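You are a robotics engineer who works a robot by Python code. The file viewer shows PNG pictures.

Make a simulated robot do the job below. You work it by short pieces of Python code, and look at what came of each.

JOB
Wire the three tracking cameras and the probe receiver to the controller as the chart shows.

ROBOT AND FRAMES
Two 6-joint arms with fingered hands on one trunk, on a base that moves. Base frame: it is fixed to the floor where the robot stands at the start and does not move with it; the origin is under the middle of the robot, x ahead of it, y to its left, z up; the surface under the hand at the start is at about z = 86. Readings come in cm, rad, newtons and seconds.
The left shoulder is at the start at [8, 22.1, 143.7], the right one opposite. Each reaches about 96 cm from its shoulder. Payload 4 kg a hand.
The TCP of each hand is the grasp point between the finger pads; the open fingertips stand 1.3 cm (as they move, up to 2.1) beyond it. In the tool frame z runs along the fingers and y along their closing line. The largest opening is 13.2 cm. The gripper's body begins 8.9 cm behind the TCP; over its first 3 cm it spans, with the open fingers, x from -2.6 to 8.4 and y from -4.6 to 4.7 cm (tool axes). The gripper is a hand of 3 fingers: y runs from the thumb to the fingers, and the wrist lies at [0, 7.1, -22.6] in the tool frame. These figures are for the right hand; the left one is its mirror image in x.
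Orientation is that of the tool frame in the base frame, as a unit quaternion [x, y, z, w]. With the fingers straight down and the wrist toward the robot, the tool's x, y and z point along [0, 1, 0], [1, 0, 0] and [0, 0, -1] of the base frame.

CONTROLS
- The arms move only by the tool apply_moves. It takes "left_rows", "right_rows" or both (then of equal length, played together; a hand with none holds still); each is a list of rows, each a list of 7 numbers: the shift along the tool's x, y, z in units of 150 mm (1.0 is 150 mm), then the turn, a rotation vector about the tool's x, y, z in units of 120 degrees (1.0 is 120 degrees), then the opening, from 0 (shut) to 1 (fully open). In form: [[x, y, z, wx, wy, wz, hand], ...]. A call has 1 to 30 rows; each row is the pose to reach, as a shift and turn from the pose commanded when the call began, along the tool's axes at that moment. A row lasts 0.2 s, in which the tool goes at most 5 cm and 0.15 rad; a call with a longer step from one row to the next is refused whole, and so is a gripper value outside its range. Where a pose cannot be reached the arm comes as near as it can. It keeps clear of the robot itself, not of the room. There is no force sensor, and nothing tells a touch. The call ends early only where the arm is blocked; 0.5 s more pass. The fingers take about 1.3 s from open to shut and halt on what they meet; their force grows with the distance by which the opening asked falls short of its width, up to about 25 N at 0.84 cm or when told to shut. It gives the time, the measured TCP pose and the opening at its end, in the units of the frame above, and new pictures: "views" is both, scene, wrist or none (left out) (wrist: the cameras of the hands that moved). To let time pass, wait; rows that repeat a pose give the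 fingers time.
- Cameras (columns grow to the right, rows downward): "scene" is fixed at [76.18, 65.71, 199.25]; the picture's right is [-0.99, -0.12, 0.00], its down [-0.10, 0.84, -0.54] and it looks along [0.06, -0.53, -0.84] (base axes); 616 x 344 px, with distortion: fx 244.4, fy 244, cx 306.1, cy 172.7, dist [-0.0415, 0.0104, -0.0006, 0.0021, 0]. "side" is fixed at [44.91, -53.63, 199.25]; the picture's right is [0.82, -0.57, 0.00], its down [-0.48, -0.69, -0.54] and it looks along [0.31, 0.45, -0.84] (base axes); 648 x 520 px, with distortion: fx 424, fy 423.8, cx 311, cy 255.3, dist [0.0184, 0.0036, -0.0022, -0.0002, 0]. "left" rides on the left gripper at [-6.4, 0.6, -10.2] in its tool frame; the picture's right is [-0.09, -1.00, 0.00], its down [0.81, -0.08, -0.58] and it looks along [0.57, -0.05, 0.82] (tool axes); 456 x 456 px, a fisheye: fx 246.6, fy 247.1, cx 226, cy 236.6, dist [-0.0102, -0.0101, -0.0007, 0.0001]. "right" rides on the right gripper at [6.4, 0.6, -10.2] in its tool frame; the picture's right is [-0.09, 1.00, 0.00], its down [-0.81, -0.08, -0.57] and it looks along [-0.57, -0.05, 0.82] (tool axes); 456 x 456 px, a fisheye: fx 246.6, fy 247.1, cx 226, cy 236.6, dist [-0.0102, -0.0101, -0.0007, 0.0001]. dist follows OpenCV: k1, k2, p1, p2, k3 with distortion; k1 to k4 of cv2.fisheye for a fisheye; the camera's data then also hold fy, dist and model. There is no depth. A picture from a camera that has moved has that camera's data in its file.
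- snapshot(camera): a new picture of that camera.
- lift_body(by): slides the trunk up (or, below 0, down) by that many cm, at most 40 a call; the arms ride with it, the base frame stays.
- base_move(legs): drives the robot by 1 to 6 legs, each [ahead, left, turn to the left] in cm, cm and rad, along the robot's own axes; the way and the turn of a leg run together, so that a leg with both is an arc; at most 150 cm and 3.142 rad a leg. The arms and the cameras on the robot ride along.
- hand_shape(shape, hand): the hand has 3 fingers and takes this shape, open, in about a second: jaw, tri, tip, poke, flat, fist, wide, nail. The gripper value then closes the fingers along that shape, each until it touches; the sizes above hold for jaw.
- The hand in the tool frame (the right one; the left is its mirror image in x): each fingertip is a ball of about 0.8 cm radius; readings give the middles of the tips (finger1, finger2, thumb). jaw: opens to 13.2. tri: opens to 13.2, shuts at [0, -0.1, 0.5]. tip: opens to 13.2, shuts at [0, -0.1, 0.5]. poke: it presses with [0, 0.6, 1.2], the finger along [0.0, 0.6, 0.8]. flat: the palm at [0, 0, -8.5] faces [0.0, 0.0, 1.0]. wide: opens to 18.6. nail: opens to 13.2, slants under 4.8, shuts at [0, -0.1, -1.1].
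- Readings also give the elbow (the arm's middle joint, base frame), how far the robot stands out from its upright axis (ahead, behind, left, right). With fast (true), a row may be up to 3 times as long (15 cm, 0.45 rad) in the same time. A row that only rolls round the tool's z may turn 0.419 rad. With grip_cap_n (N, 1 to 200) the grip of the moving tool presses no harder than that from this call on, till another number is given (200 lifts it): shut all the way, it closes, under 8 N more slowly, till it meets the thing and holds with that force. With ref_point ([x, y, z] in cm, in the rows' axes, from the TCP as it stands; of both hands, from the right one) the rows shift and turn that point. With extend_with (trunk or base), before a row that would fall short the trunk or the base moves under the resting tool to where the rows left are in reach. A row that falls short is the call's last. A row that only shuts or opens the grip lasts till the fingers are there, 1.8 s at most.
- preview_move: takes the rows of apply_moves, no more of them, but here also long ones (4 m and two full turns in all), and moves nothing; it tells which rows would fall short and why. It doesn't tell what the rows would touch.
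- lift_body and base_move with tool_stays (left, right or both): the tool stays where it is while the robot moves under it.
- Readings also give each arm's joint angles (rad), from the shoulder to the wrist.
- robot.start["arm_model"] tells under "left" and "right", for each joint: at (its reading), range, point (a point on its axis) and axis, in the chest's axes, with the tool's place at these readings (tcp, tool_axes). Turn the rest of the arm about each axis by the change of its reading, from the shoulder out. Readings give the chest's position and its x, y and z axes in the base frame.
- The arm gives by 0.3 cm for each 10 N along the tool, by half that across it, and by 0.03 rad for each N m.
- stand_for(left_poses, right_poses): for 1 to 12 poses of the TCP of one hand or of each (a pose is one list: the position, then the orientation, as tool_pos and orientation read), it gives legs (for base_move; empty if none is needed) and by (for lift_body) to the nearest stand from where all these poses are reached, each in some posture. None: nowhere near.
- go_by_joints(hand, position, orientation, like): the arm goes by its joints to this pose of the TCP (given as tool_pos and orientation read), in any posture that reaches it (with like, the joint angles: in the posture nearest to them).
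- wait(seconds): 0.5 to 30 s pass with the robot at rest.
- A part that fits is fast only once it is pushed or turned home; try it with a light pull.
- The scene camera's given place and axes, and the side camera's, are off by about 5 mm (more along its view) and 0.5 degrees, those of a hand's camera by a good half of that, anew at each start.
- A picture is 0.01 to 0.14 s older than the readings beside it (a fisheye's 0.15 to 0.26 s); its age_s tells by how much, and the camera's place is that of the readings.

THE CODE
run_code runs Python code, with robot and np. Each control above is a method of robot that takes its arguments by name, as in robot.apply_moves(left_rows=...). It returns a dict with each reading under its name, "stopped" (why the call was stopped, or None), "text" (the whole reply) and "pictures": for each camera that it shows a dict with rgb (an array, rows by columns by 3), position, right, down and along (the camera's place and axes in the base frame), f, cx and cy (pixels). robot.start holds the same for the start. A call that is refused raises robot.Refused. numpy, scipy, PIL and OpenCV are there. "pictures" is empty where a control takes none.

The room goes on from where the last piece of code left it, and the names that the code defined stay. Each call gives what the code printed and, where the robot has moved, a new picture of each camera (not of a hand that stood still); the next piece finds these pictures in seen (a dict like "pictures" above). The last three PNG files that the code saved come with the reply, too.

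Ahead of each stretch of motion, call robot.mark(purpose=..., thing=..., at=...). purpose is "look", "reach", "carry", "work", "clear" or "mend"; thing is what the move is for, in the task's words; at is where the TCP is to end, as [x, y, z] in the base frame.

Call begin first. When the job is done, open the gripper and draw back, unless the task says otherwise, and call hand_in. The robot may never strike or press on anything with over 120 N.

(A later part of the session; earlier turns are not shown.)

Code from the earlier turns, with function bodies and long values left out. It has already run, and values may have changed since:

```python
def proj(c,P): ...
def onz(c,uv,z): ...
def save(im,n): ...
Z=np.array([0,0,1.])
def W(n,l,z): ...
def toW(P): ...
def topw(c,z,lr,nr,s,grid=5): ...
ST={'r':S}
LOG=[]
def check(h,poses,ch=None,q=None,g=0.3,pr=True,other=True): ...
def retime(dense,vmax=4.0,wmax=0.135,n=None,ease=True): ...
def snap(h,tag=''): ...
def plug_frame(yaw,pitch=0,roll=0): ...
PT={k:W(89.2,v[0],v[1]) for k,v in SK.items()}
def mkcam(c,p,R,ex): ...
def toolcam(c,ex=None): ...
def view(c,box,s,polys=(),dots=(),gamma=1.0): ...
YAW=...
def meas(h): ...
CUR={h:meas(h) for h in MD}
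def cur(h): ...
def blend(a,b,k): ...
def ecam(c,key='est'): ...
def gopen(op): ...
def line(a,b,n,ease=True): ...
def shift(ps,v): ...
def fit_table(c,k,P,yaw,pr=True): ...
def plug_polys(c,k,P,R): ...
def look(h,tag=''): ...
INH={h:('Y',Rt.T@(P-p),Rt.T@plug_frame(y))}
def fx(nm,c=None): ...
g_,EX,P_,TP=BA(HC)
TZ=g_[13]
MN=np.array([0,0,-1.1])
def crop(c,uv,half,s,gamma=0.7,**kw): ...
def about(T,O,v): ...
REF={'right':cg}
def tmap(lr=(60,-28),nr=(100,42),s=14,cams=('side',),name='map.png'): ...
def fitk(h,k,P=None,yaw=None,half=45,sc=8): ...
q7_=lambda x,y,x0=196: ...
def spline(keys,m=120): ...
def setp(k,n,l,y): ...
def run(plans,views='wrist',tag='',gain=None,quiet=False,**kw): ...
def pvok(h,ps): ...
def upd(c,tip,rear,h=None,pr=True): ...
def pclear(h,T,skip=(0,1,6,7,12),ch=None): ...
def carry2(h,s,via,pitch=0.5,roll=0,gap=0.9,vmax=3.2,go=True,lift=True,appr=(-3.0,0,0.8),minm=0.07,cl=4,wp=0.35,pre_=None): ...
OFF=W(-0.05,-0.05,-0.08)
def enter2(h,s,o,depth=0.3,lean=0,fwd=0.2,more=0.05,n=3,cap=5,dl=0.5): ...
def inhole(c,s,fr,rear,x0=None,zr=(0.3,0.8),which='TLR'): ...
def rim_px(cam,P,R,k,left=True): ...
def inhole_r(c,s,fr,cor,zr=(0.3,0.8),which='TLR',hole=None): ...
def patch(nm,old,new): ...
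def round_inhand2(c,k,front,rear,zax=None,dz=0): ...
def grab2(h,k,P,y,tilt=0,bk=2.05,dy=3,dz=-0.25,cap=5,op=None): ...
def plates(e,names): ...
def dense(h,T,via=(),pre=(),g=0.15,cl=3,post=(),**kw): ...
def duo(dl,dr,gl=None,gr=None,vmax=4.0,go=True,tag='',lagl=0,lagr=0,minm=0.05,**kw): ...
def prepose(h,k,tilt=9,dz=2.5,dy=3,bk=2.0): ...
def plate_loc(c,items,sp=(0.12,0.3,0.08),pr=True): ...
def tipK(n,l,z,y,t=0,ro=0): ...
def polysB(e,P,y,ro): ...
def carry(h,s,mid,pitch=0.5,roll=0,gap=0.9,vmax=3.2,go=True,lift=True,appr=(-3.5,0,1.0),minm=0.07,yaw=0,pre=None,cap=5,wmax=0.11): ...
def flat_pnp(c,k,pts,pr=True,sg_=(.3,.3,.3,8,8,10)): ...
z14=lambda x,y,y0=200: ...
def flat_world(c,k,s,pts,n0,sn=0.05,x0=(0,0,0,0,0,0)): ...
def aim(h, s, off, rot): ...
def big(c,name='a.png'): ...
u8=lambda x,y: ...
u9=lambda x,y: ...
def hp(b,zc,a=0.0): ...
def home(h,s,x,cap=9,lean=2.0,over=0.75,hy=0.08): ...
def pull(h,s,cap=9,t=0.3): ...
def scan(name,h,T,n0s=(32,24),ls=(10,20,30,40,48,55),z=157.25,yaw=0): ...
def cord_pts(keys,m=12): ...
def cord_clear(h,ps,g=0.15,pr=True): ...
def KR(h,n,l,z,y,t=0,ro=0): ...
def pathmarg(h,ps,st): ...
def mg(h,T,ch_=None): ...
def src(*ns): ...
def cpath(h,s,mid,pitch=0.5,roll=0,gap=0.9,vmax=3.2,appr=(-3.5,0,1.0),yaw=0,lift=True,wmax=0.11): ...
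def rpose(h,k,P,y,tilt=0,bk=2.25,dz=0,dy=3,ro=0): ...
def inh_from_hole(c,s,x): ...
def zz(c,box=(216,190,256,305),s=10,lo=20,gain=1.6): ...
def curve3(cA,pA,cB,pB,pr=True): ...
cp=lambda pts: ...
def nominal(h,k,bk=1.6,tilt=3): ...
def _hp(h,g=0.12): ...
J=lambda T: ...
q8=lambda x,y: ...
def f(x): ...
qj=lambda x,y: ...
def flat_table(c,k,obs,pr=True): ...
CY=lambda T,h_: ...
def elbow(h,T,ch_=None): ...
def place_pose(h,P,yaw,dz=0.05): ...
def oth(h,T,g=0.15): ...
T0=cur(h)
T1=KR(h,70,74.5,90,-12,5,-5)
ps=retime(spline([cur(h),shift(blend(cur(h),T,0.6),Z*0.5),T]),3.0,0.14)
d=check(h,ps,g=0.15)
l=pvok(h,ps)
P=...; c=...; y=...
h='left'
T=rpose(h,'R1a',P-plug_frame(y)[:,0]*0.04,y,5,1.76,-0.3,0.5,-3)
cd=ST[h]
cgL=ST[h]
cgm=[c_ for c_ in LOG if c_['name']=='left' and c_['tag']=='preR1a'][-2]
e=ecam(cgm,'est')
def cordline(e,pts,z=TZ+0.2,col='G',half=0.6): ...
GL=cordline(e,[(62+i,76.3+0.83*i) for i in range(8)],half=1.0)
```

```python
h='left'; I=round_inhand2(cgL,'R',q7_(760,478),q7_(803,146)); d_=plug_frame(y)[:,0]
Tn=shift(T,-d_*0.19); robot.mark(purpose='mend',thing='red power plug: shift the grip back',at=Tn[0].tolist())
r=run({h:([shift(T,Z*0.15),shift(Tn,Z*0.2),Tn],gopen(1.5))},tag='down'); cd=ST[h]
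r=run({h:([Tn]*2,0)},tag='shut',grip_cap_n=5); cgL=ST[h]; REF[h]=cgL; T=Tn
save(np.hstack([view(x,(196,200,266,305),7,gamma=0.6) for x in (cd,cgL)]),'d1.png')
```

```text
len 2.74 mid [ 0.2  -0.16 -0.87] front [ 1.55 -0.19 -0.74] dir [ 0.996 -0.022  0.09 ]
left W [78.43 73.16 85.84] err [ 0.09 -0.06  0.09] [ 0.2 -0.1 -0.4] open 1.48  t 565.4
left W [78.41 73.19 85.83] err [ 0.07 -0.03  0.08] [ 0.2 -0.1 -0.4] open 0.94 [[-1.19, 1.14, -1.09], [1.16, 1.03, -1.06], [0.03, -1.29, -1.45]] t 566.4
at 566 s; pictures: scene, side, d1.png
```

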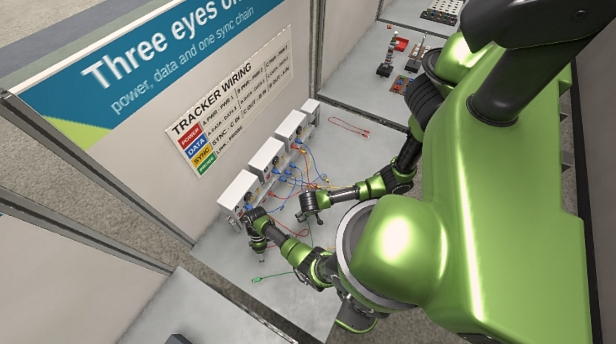

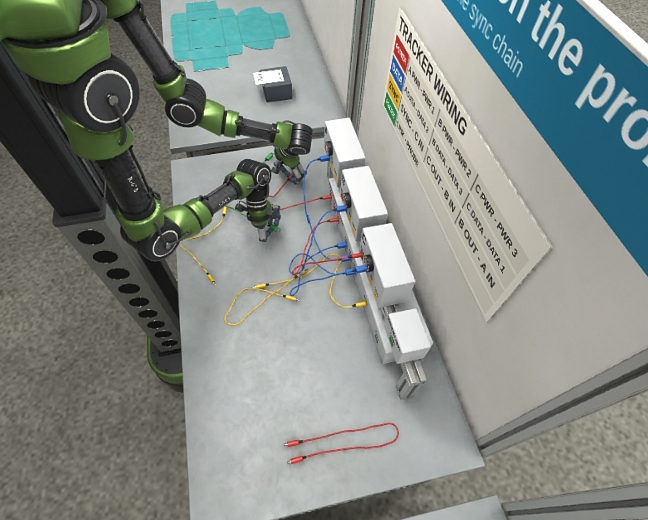

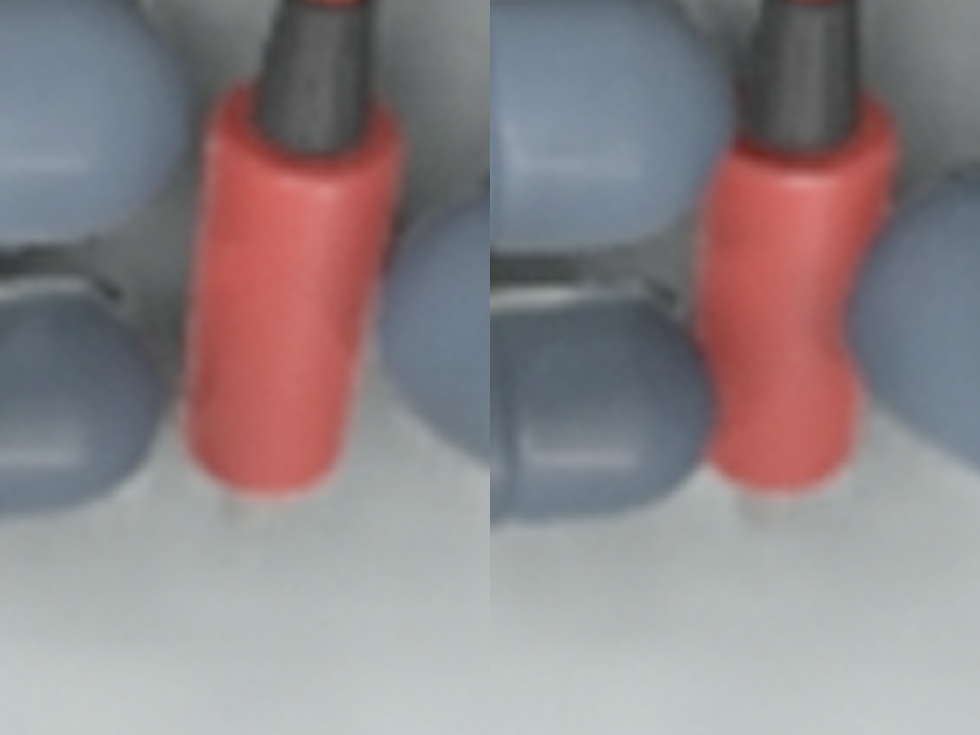

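```python
h='left'; INH[h]=round_inhand2(cgL,'R',q7_(778,493),q7_(805,170))
def over(h,n,l,yaw,zc,roll=0):
    k,Pt,Rp=INH[h]; R=plug_frame(yaw,0,roll)@Rp.T; return W(n,l,zc)-R@Pt,R
Tq=over(h,65.7,79.0,40.8,TZ+0.36+0.565+0.7); T0=cur(h)
pre=[shift(T0,Z*z) for z in (0.3,0.8)]
ps=pre+retime(spline([pre[-1],shift(blend(T0,Tq,0.4),Z*1.8),Tq]),2.8); d=check(h,ps[1:],g=0.06); l=pvok(h,ps)
if d and d['marg']>0.05 and 'every row' in l:
    robot.mark(purpose='mend',thing='seat the red power plug deeper in the grip',at=Tq[0].tolist())
    r=run({h:(ps,0)},tag='overcord',grip_cap_n=5); c=ST[h]
    e=mkcam(c,*c['meas'],EX[h]); k,Pt,Rp=INH[h]; pm,Rm=c['meas']; Pw=pm+Rm@Pt; dw=Rm@Rp[:,0]
    foot=[np.array([*(Pw+dw*s)[:2],TZ+0.18]) for s in(-5,0,7)]
    save(view(c,(176,130,296,340),5,gamma=0.7,polys=[(proj(e,np.array(foot)),(255,255,0))]+plug_polys(toolcam(c),k,Pt,Rp)),'a.png')
```

```text
len 2.70 mid [ 0.35 -0.25 -0.86] front [ 1.7  -0.33 -0.74] dir [ 0.994 -0.061  0.087]
left {'n': 9, 'marg': np.float64(0.12), 'at': 3, 'jstep': np.float64(0.1), 'clear': (0.6, 8, 6), 'cat': 0, 'other': np.float64(7.5), 'qend': [-0.16, -0.24, 1.62, -0.5, -1.8, -0.75]}
preview: every row is in reach
left W [65.68 78.58 87.  ] err [ 0.02 -0.02  0.11] [0.1 0.4 0.1] open 0.79 [[-1.19, 1.14, -1.09], [1.22, 1.03, -0.94], [-0.01, -1.24, -1.39]] t 568.9
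at 569 s; pictures: scene, left, side, a.png
```

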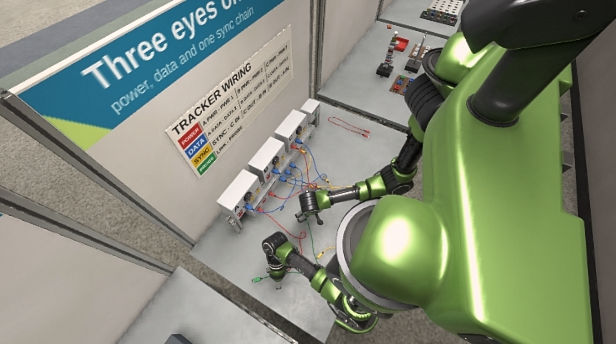

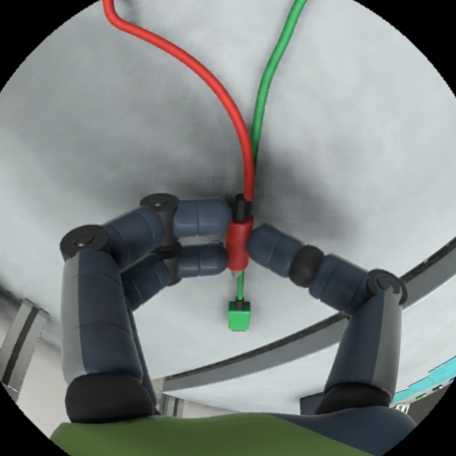

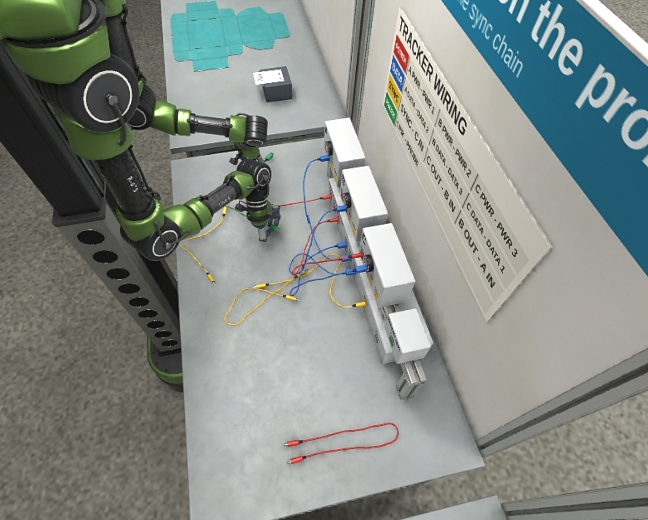

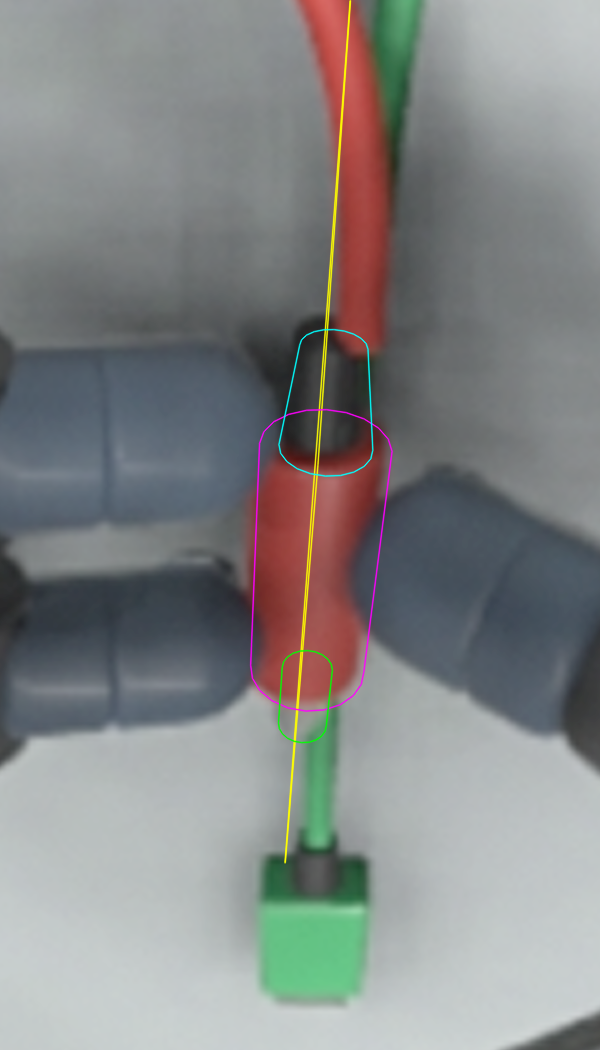

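```python
c=ST['left']; c2=look('left'); c2['meas']=meas('left')
save(np.hstack([view(x,(216,165,276,285),9,gamma=0.6) for x in (cgL,c,c2)]),'a.png')
tmap((88,46),(92,48),16,('scene','side'))
```

```text
at 569 s; pictures: a.png, map.png
```

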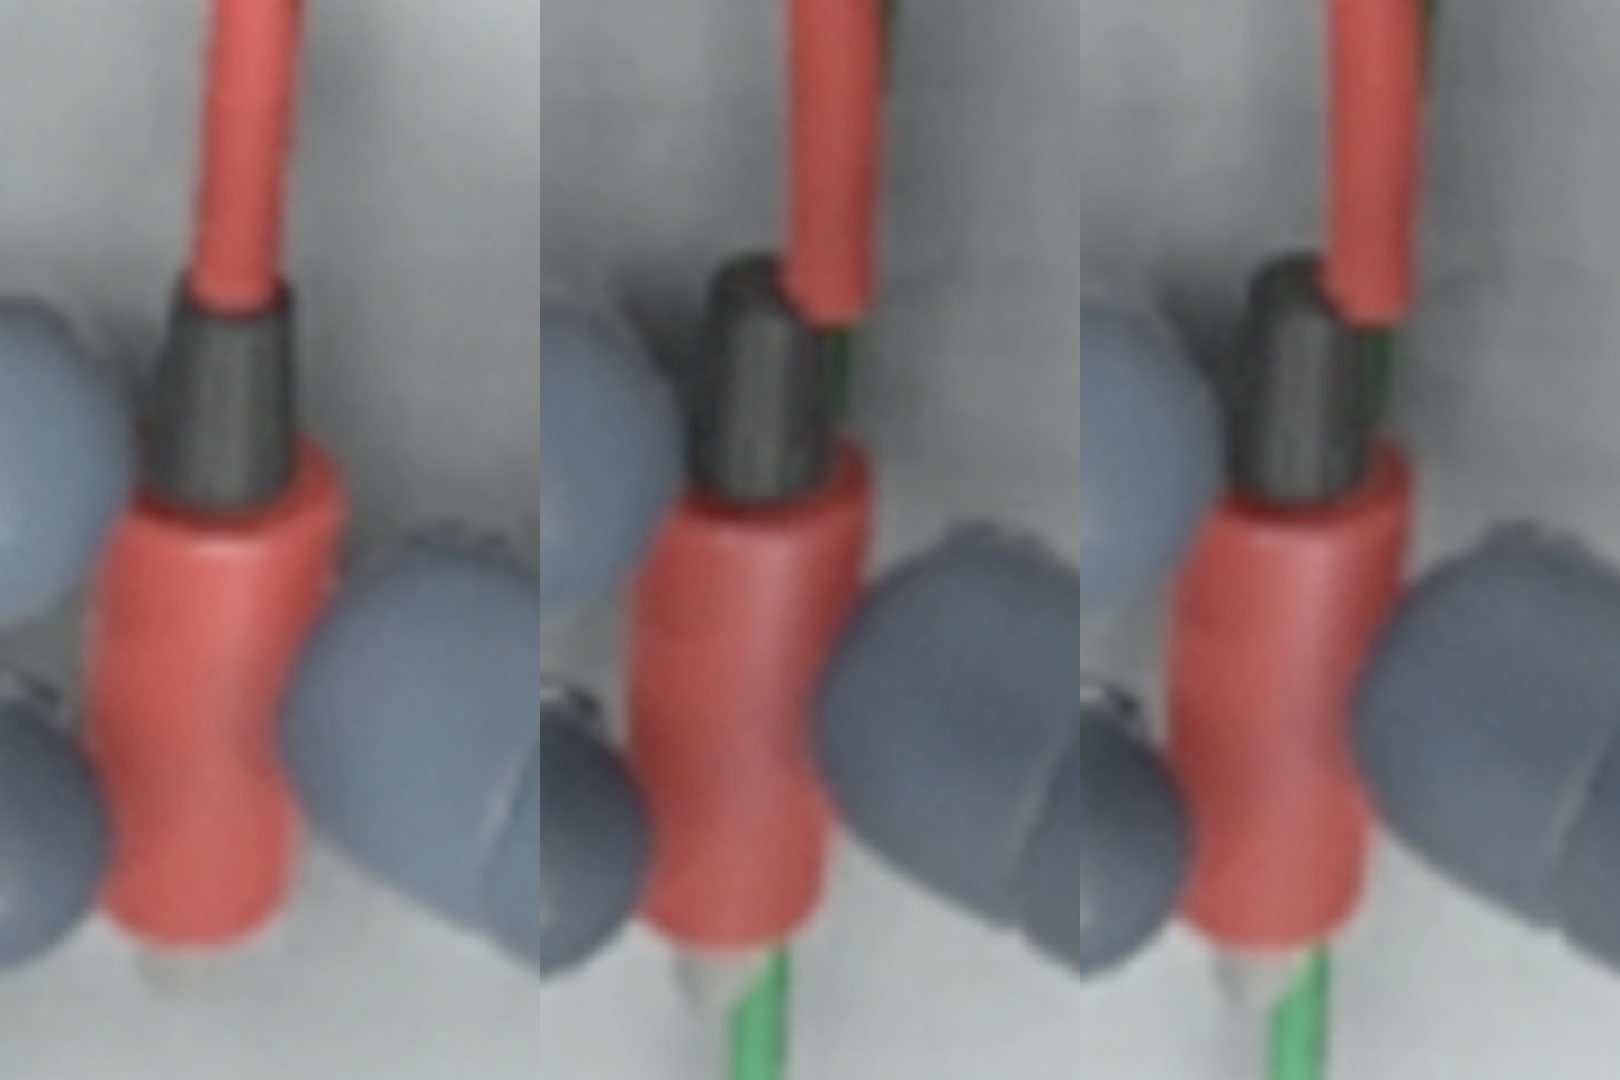

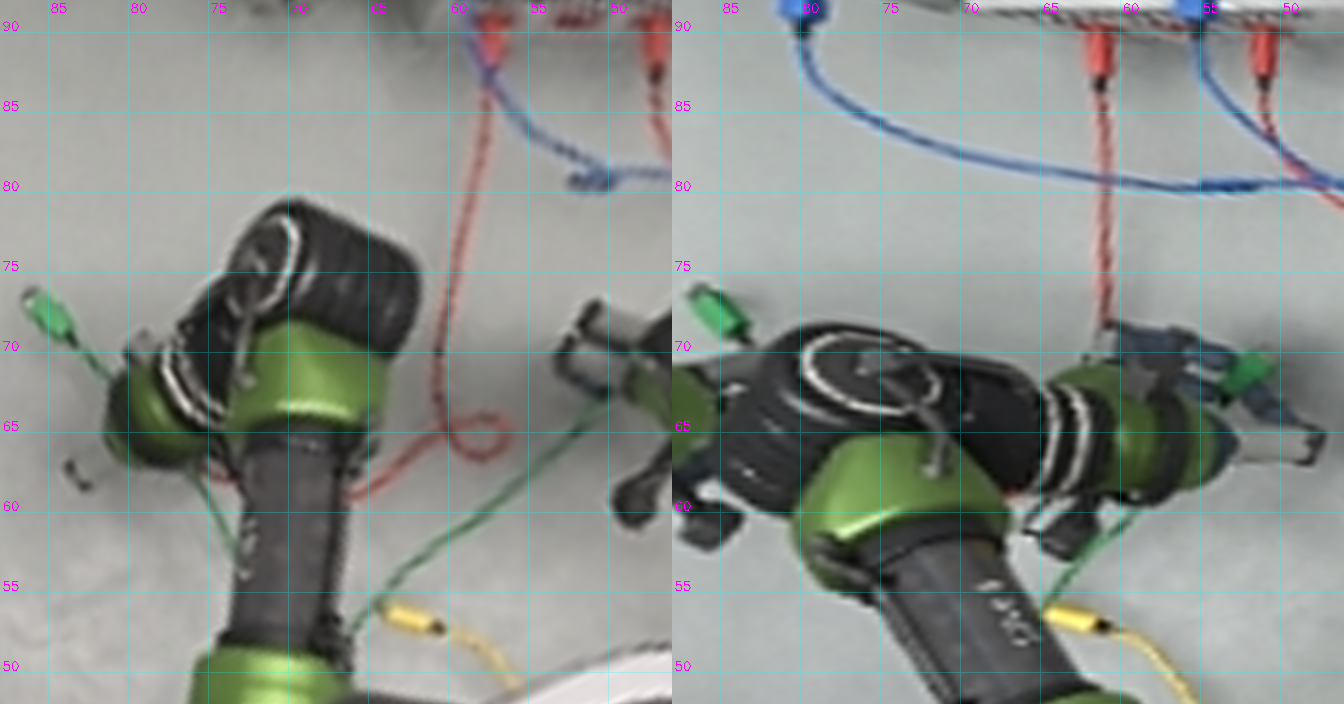

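```python
h='left'; c=ST[h]; c0=c; upd(c,q7_(265,528),q7_(300,163))
Lp=plug_frame(40.8)[:,1]; T0=cur(h); m=meas(h)
T1=shift(T0,Lp*0.35+(m[0]-T0[0])*np.array([1,1,0])*0.5-Z*0.55); T2=shift(T1,Z*(85.76-T1[0][2]))
robot.mark(purpose='mend',thing='seat the red power plug deeper in the grip',at=T2[0].tolist())
r=run({h:(line(T0,T1,2,False)+line(T1,T2,4,False),0)},tag='seat',grip_cap_n=4); c=ST[h]
save(np.hstack([view(x,(196,180,266,325),7,gamma=0.6) for x in (c0,c)]),'d1.png')
```

```text
in hand: fwd -0.04 left -0.11 yaw -1.0 pitch -0.2
left W [65.45 78.86 85.87] err [0.01 0.   0.11] [0.2 0.1 0.1] open 0.92 [[-1.19, 1.14, -1.09], [1.23, 1.02, -1.05], [-0.01, -1.41, -1.38]] t 570.4
at 570 s; pictures: scene, left, side, d1.png
```

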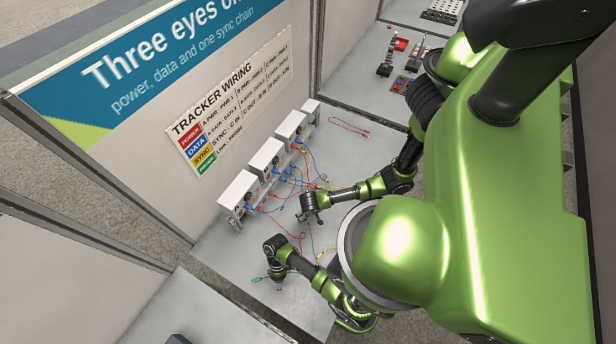

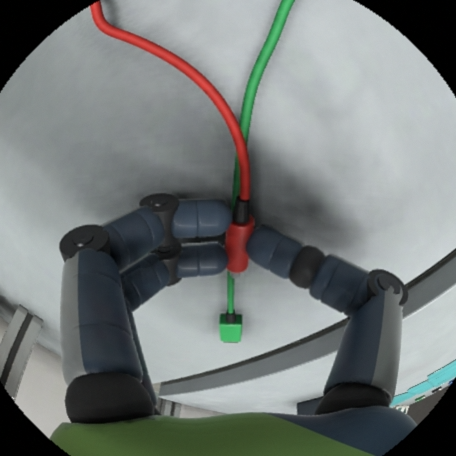

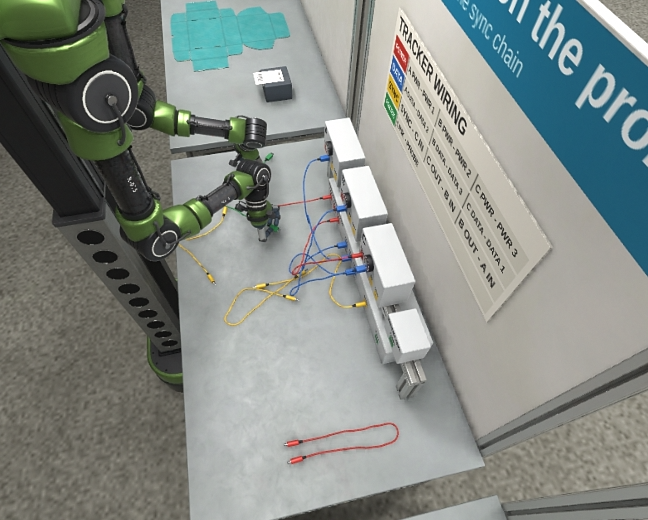

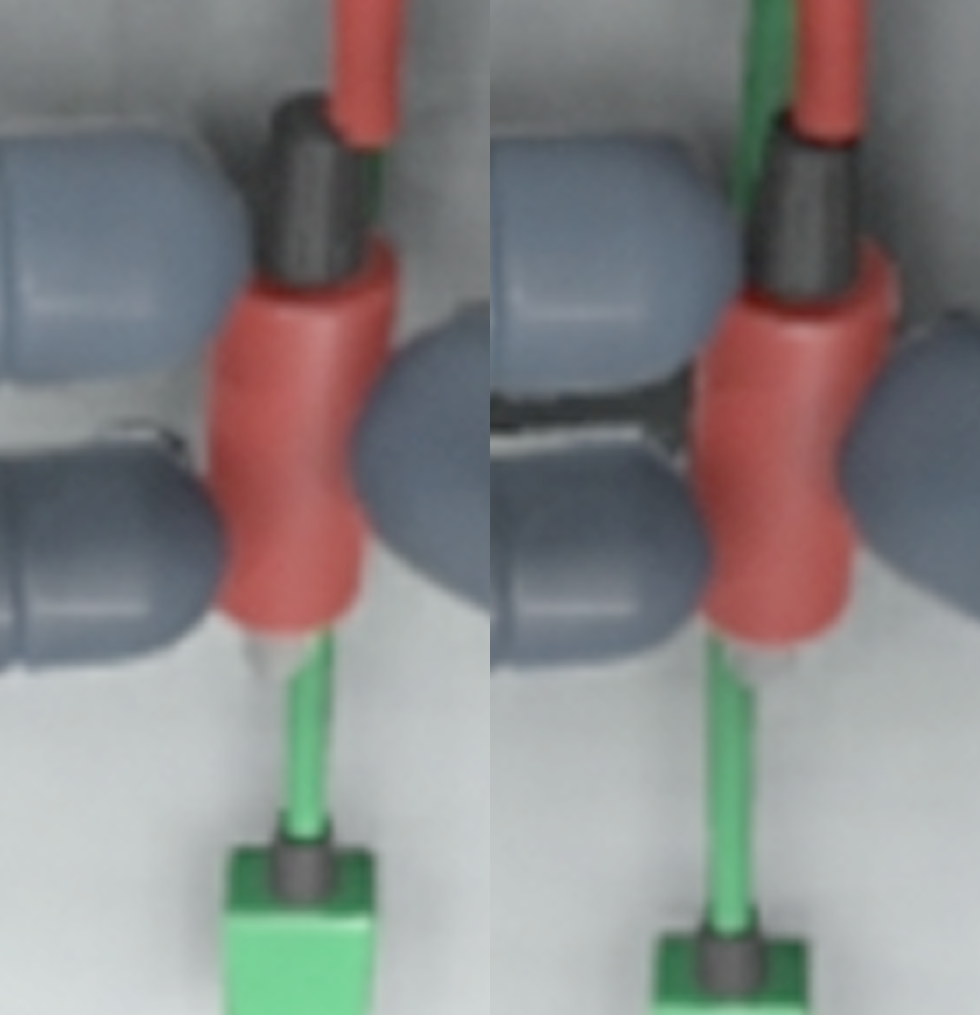

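```python
h='left'; c0=ST[h]; T0=cur(h); T1=shift(T0,-Lp*0.12+Z*0.02)
r=run({h:([T0,T1],gopen(1.2))},tag='loose'); c1=ST[h]
e=mkcam(c1,*c1['meas'],EX[h]); k,Pt,Rp=INH[h]; pm,Rm=c1['meas']; Pw=pm+Rm@Pt; dw=Rm@Rp[:,0]
foot=[np.array([*(Pw+dw*s)[:2],TZ+0.18]) for s in(-5,0,7)]
save(np.hstack([view(c0,(196,180,266,325),7,gamma=0.6),view(c1,(196,180,266,325),7,gamma=0.6,polys=[(proj(e,np.array(foot)),(255,255,0))])]),'d1.png')
```

```text
left W [65.56 78.78 85.84] err [0.04 0.02 0.06] [0.1 0.1 0.1] open 1.29  t 571.1
at 572 s; pictures: scene, left, side, d1.png
```

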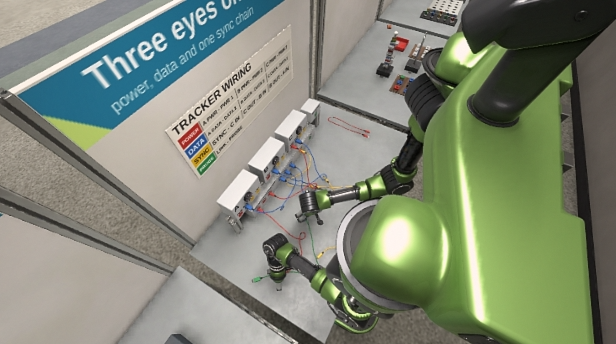

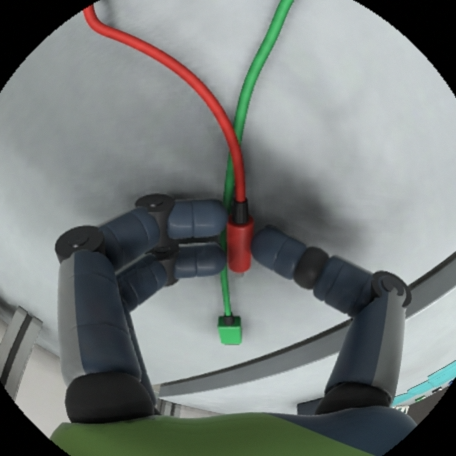

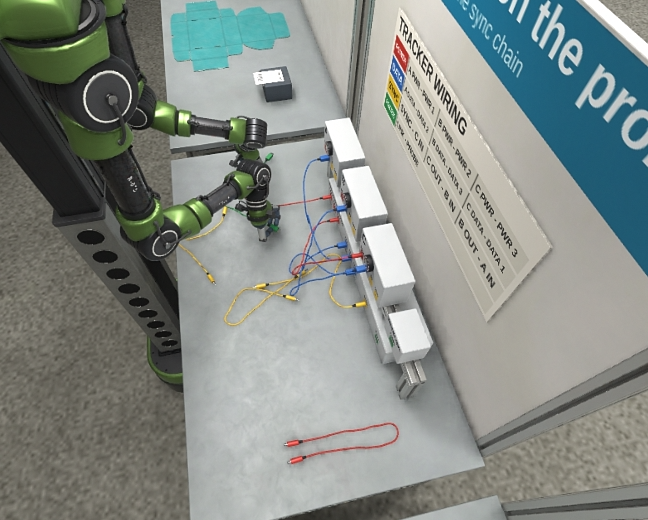

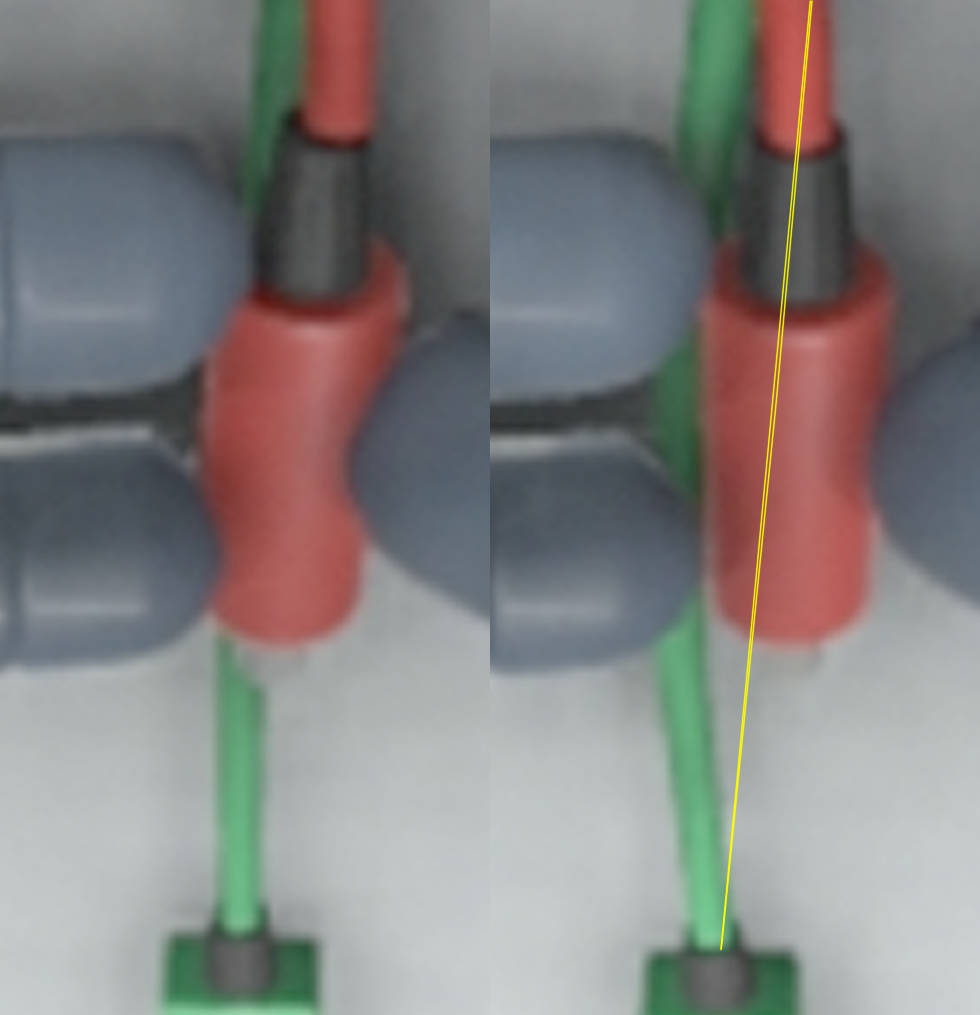

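```python
c=ST['left']; e=mkcam(c,*c['meas'],EX['left'])
sd=fx('side',snap('side')); sc=fx('scene',snap('scene'))
save(np.hstack([topw(e,TZ,(102,74),(92,48),16),topw(sc,TZ,(102,74),(92,48),16),topw(sd,TZ,(102,74),(92,48),16)]),'map.png')
```

```text
at 572 s; pictures: map.png
```

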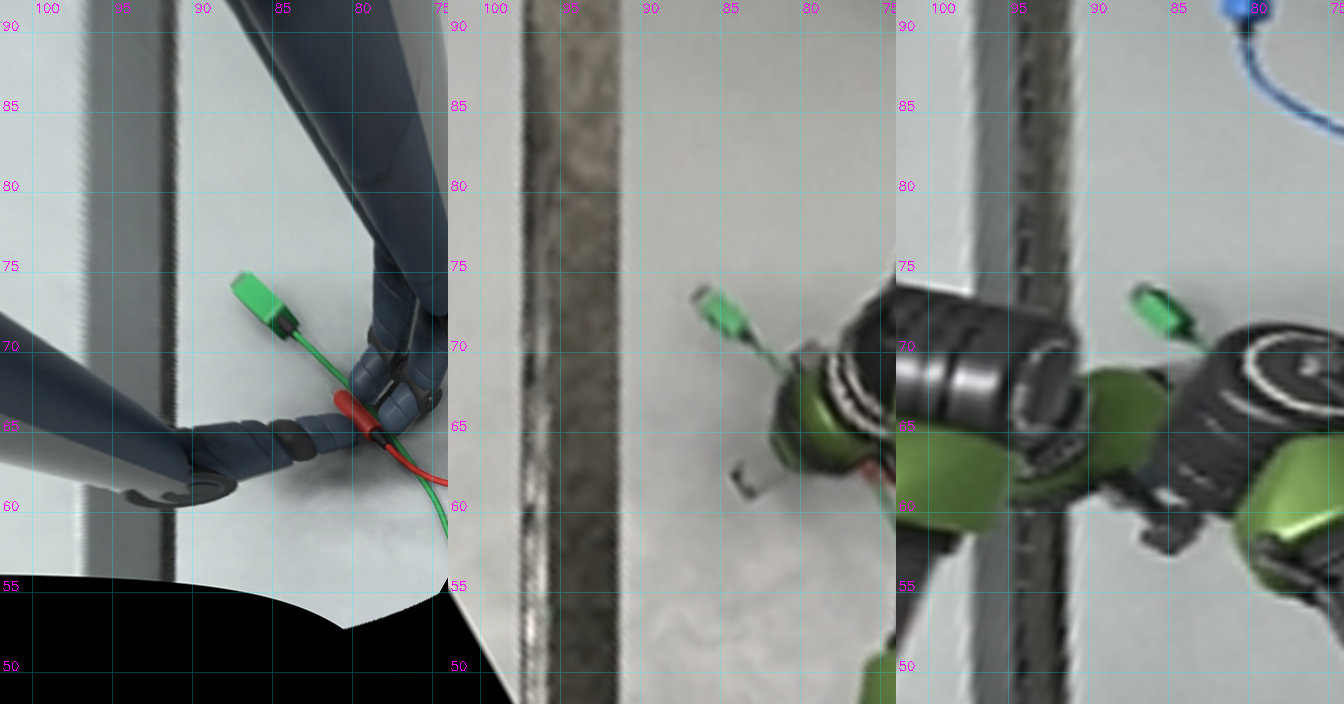

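```python
h='left'; c=ST[h]; e=mkcam(c,*c['meas'],EX[h])
PG,yG=fit_table(e,'G',W(72.4,85.3,TZ+0.41),41); print(toW(PG).round(2),yG)
d_=plug_frame(41)[:,0]; T=shift(about(cur(h),cur(h)[0],Z*1.5),d_*0.08+Lp*0.05)
robot.mark(purpose='mend',thing='seat the red power plug deeper in the grip',at=(PG+Z*0.5).tolist())
r=run({h:([T]*2,0)},tag='shut',grip_cap_n=5); cgL=ST[h]; REF[h]=cgL
ps=[shift(T,Z*z+Lp*0.15*z) for z in (0.3,0.8,1.3,1.8)]
r=run({h:(ps,0)},tag='lift',grip_cap_n=5); c1=ST[h]
save(np.hstack([view(x,(196,180,266,325),7,gamma=0.6) for x in (cgL,c1)]),'d1.png')
```

```text
plug moved by [-0.05 -0.37] yaw 47.5 rms 0.247 749
[72.35 84.93 86.55] 47.463187976924615
left W [65.62 78.68 85.98] err [ 0.07 -0.17  0.2 ] [ 0.  -0.4 -0.2] open 0.62 [[-1.17, 0.78, -1.03], [1.22, 0.54, -0.9], [0.01, -1.81, -1.22]] t 572.7
left W [65.42 79.06 87.43] err [ 0.05  0.01 -0.15] [-0.  -0.4 -0.2] open 0.69 [[-1.17, 0.78, -1.03], [1.18, 0.53, -1.11], [0.01, -1.74, -1.34]] t 574.1
at 574 s; pictures: scene, left, side, d1.png
```

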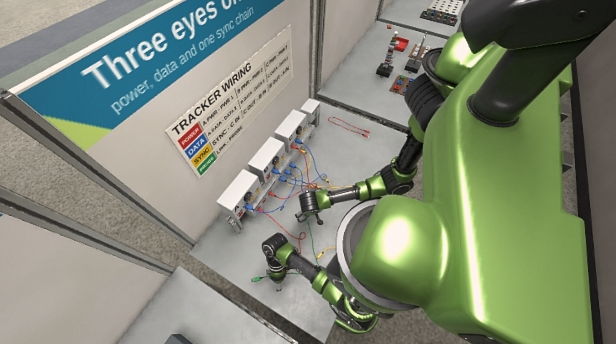

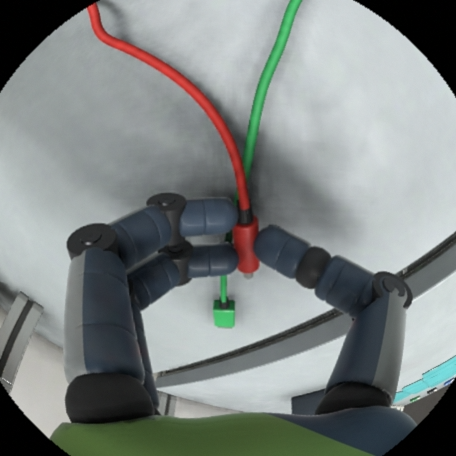

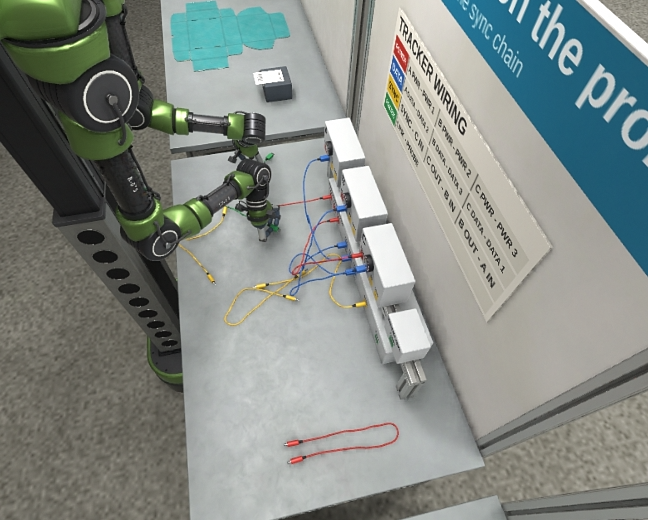

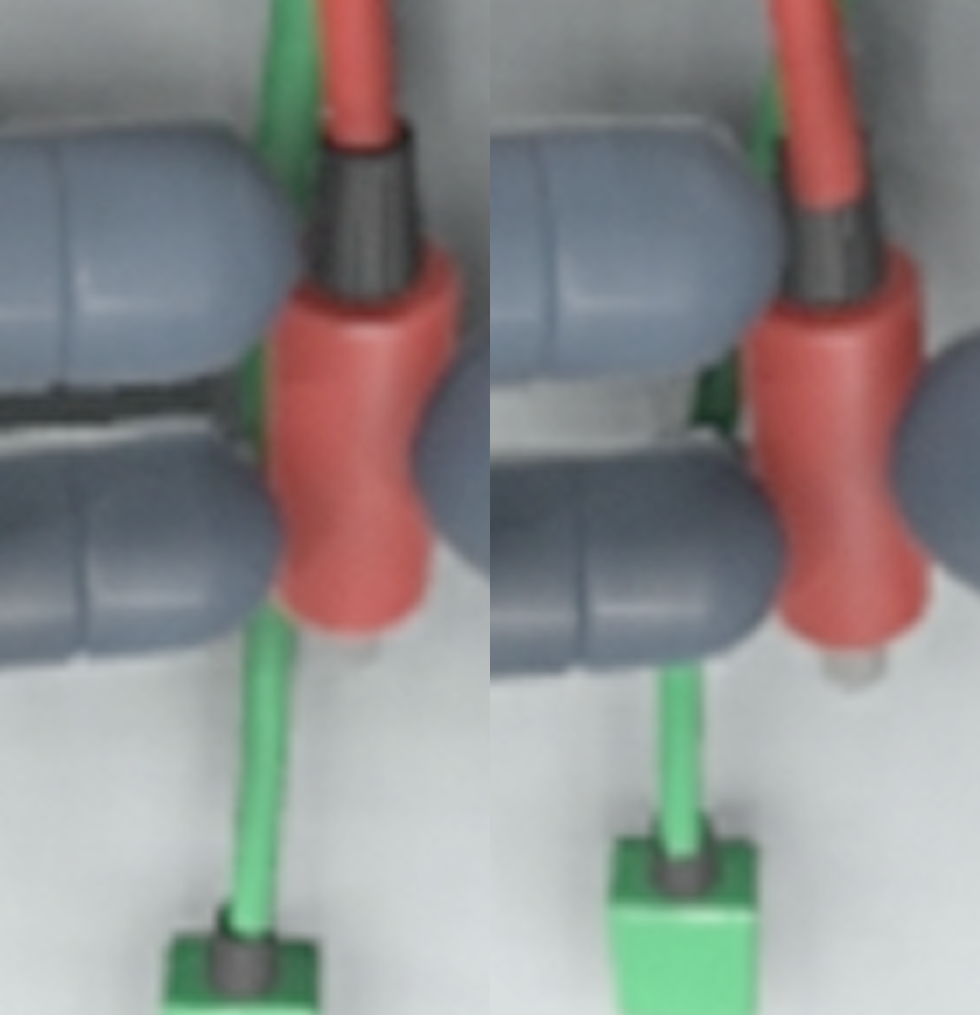

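```python
h='left'; T0=cur(h); Tt=shift(about(T,T[0]+T[1]@MN,plug_frame(41)[:,0]*1.5+Z*3),Lp*2.0+d_*2.0)
Tdn=shift(Tt,Z*0.35); Tn=shift(Tt,Lp*0.45+d_*0.12+Z*0.02)
robot.mark(purpose='mend',thing='red power plug: centre the grip',at=Tn[0].tolist())
ps=retime(spline([T0,shift(Tt,Z*1.3),Tdn]),1.5); d=check(h,ps,g=0.06)
run({h:(ps,0)},views='none',grip_cap_n=5); CUR[h]=Tdn
r=run({h:([Tdn,shift(Tn,Z*0.3),Tn],gopen(1.7))},tag='down'); cd=ST[h]
save(view(cd,(196,200,266,305),7,gamma=0.6),'d1.png')
```

```text
left {'n': 5, 'marg': np.float64(0.18), 'at': 0, 'jstep': np.float64(0.04), 'clear': (0.2, 8, 6), 'cat': 4, 'other': np.float64(8.4), 'qend': [-0.05, -0.21, 1.56, -0.53, -1.79, -0.76]}
left W [65.86 81.68 85.9 ] err [ 0.13 -0.02 -0.23] [ 0.2 -0.3 -0.2] open 0.69 [[-1.17, 0.78, -1.03], [1.18, 0.53, -1.11], [0.01, -1.74, -1.34]] t 575.4
left W [65.7 82.  86. ] err [ 0.17 -0.12  0.2 ] [ 0.1 -0.3 -0.3] open 1.89  t 577.0
at 577 s; pictures: scene, left, side, d1.png
```

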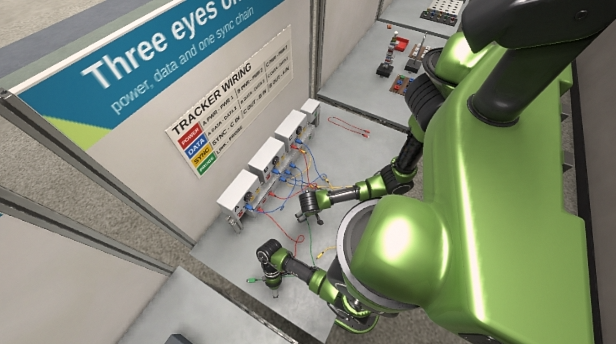

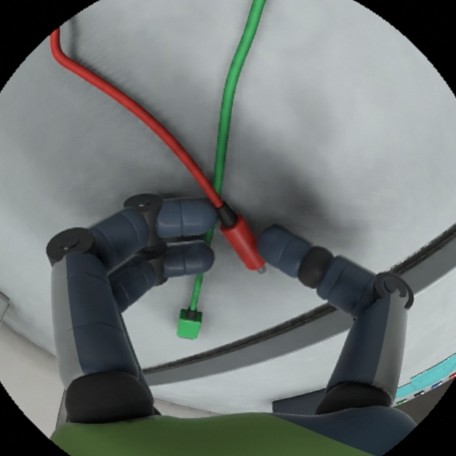

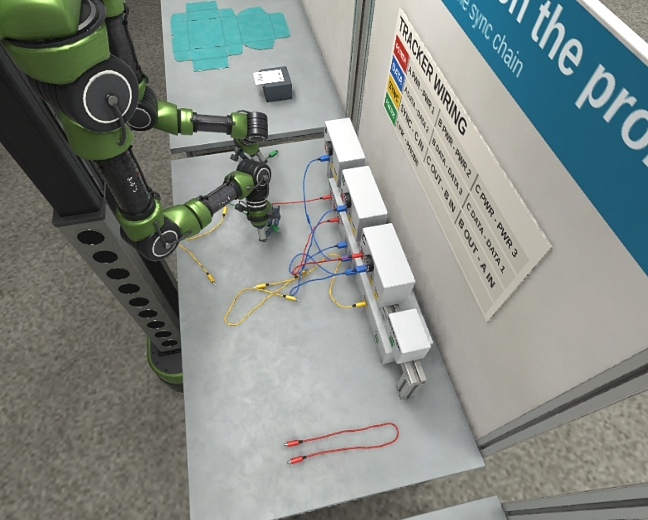

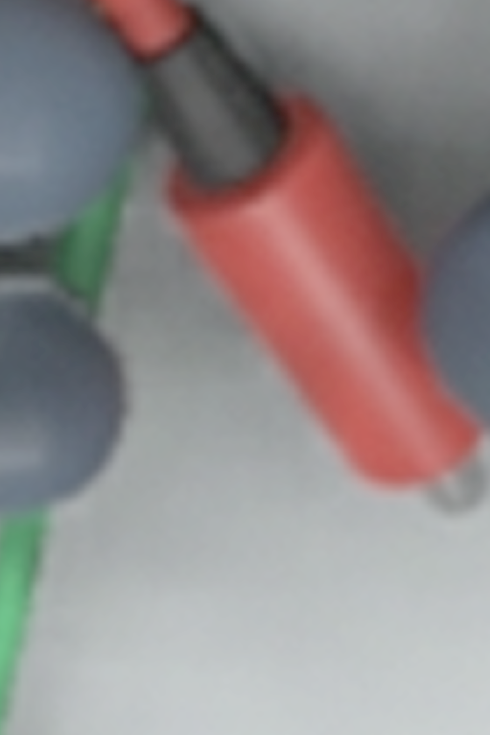

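```python
h='left'; c=ST[h]; e=mkcam(c,*c['meas'],EX[h])
A_=onz(e,q7_(415,480),TZ+1.0); B_=onz(e,q7_(235,195),TZ+0.9); v=toW(A_-B_); y0=np.degrees(np.arctan2(v[1],v[0]))
P,y=fit_table(e,'R',np.r_[((A_+B_)/2)[:2],TZ+0.565],y0); print(toW(P).round(2),y,y0)
save(np.hstack([crop(e,proj(e,P),45,8,gamma=0.6,polys=plug_polys(e,'R',P,plug_frame(y))),topw(e,TZ+0.2,(90,72),(76,58),40,grid=2)]),'d1.png')
for yy in(45,55,65,75,82):
    print(yy,[round(float(mg(h,rpose(h,'R1a',P,yy,t_,1.7,-0.3,0.5,ro))),2) for t_,ro in((5,0),(5,-4),(2,-4),(5,-8))])
print([toW(c['meas'][0]+c['meas'][1]@t_).round(2).tolist() for t_ in c['tips']])
```

```text
plug moved by [-0.06  0.03] yaw 74.8 rms 0.238 993
[65.66 82.7  86.71] 74.8268044340742 74.59945991636872
crop origin 200 199 scale 8
45 [0.21, 0.27, 0.25, 0.33]
55 [0.13, 0.19, 0.18, 0.26]
65 [0.07, 0.13, 0.12, 0.2]
75 [0.03, 0.08, 0.08, 0.15]
82 [0.0, 0.06, 0.06, 0.12]
[[65.84, 79.88, 87.0], [67.7, 81.52, 87.23], [64.42, 83.32, 87.13]]
at 577 s; pictures: d1.png
```

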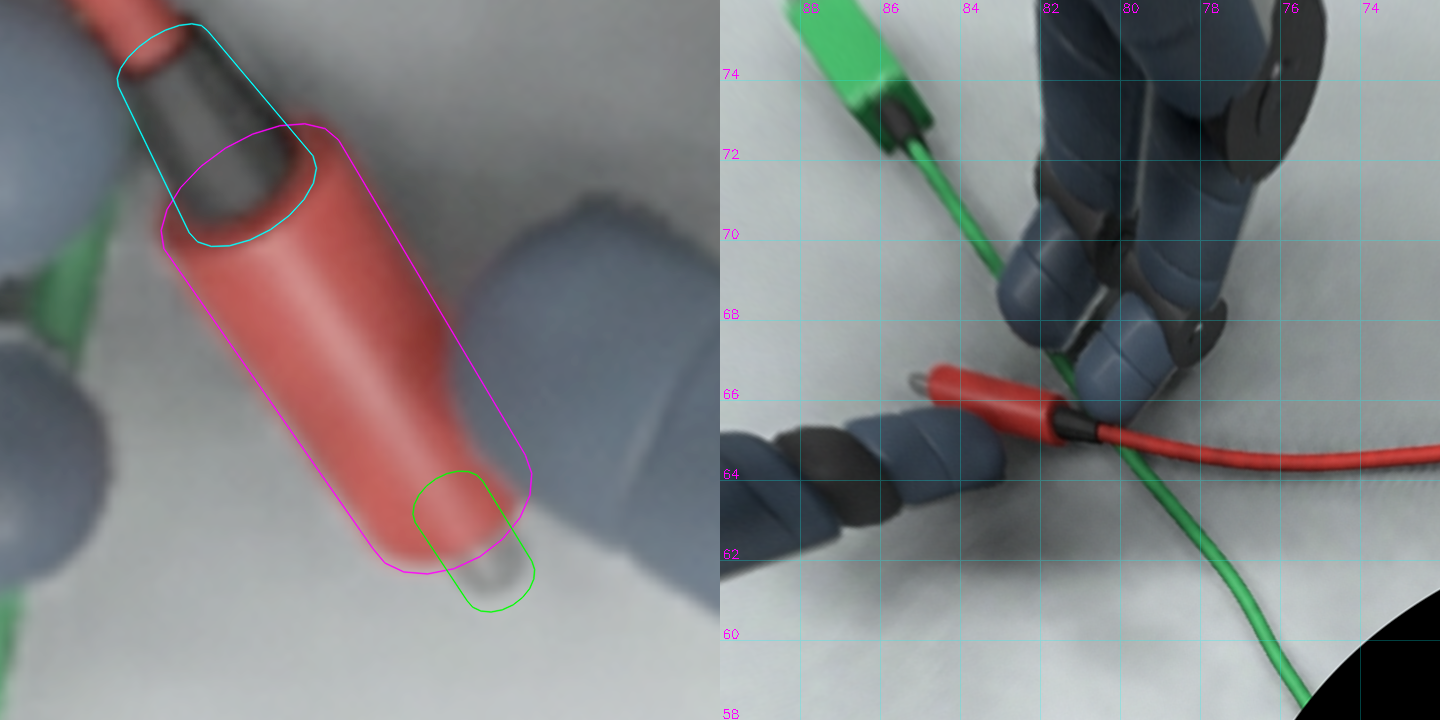

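```python
h='left'; T0=cur(h); off_=T0[0]-meas(h)[0]; off_[2]=0
Ta=rpose(h,'R1a',P+off_*0.5,62,5,1.65,0.1,0,-3); P2=P+W(-0.8,0.5,0)
Tb=rpose(h,'R1a',P2,72,5,1.7,0.05,0,-4); Tc=rpose(h,'R1a',P2,72,5,1.7,-0.25,0,-4)
ps=[shift(T0,Z*0.35)]+line(shift(T0,Z*0.35),Ta,3,False)+line(Ta,Tb,2,False)+[Tc,Tc]; d=check(h,ps,g=0.12); l=pvok(h,ps)
if d and d['marg']>0.04 and 'every row' in l:
    robot.mark(purpose='mend',thing='red power plug: centre the grip',at=Tc[0].tolist())
    r=run({h:(ps,[gopen(1.7)]*3+[gopen(1.35)]*5)},tag='down'); cd=ST[h]; T=Tc
    save(view(cd,(196,200,266,305),7,gamma=0.6),'d1.png')
```

```text
left {'n': 8, 'marg': np.float64(0.09), 'at': 5, 'jstep': np.float64(0.09), 'clear': (-0.1, 8, 12), 'cat': 6, 'other': np.float64(11.2), 'qend': [0.08, -0.19, 1.54, -0.31, -1.91, -0.39]}
preview: every row is in reach
left W [65.02 82.78 85.9 ] err [ 0.16 -0.16  0.1 ] [ 0.2 -0.1 -0.1] open 1.53  t 579.2
at 579 s; pictures: scene, left, side, d1.png
```

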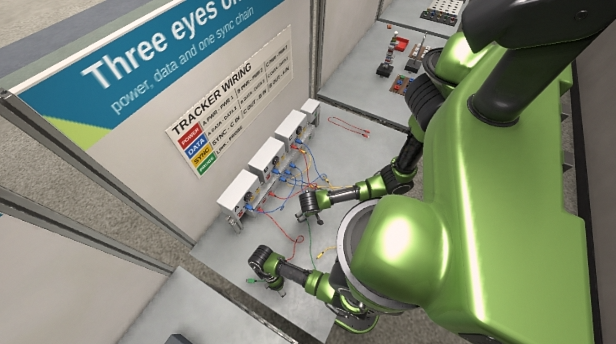

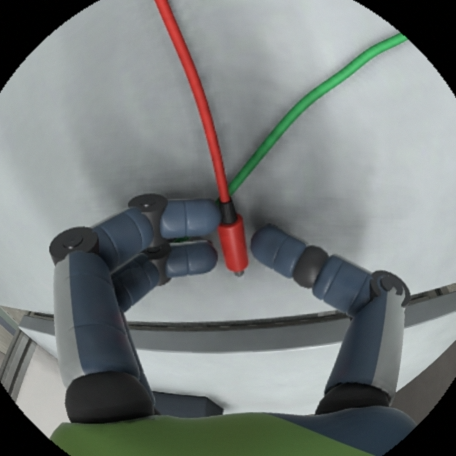

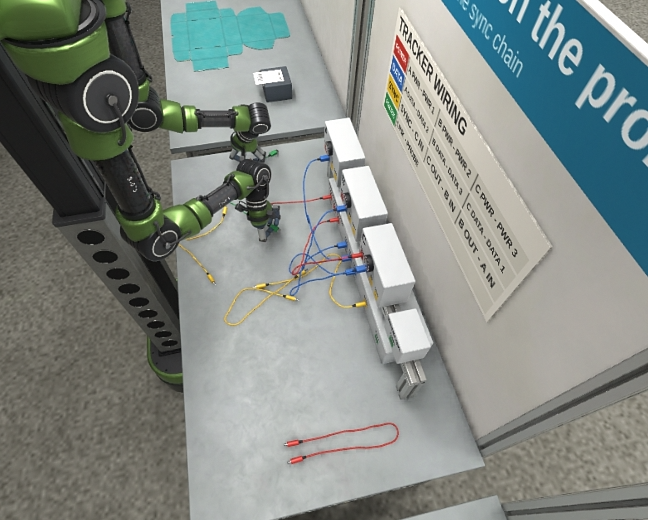

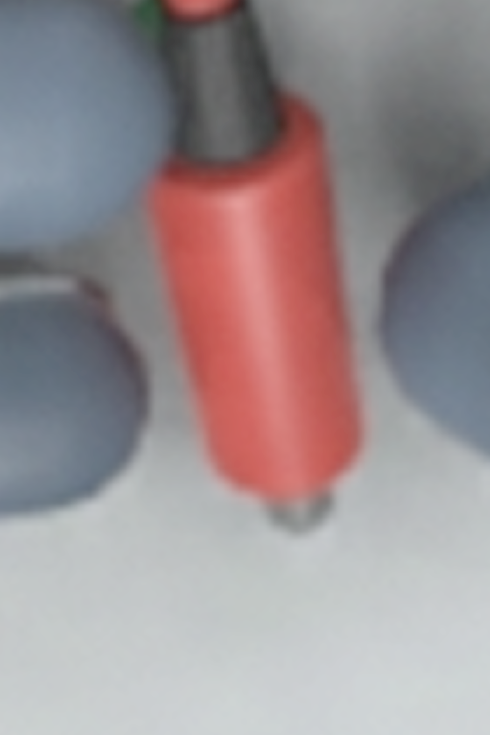

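```python
h='left'; d_=plug_frame(72)[:,0]; Lp=plug_frame(72)[:,1]
T1=shift(T,d_*0.1-Lp*0.15+Z*0.05)
r=run({h:([shift(T1,Z*0.15),T1],None)},views='none'); CUR[h]=T1
r=run({h:([T1]*2,0)},tag='shut',grip_cap_n=5); cgL=ST[h]; REF[h]=cgL
ps=[shift(T1,Z*z) for z in (0.3,0.8,1.3,1.8)]
r=run({h:(ps,0)},tag='lift',grip_cap_n=5); c1=ST[h]
save(np.hstack([view(x,(196,200,266,305),7,gamma=0.6) for x in (cgL,c1)]),'d1.png')
```

```text
left W [65.09 82.77 86.08] err [ 0.06 -0.22  0.23] [ 0.2 -0.1 -0.2] open 1.36  t 579.9
left W [65.14 82.91 86.04] err [ 0.11 -0.09  0.19] [ 0.1 -0.1 -0.1] open 0.51 [[-1.17, 1.25, -1.12], [1.2, 1.06, -1.06], [-0.01, -1.13, -1.19]] t 580.8
left W [65.05 82.96 87.58] err [ 0.03 -0.04 -0.07] [ 0.2 -0.  -0.2] open 0.5 [[-1.21, 1.15, -0.95], [1.18, 1.14, -1.03], [-0.01, -1.13, -1.19]] t 582.0
at 582 s; pictures: scene, left, side, d1.png
```

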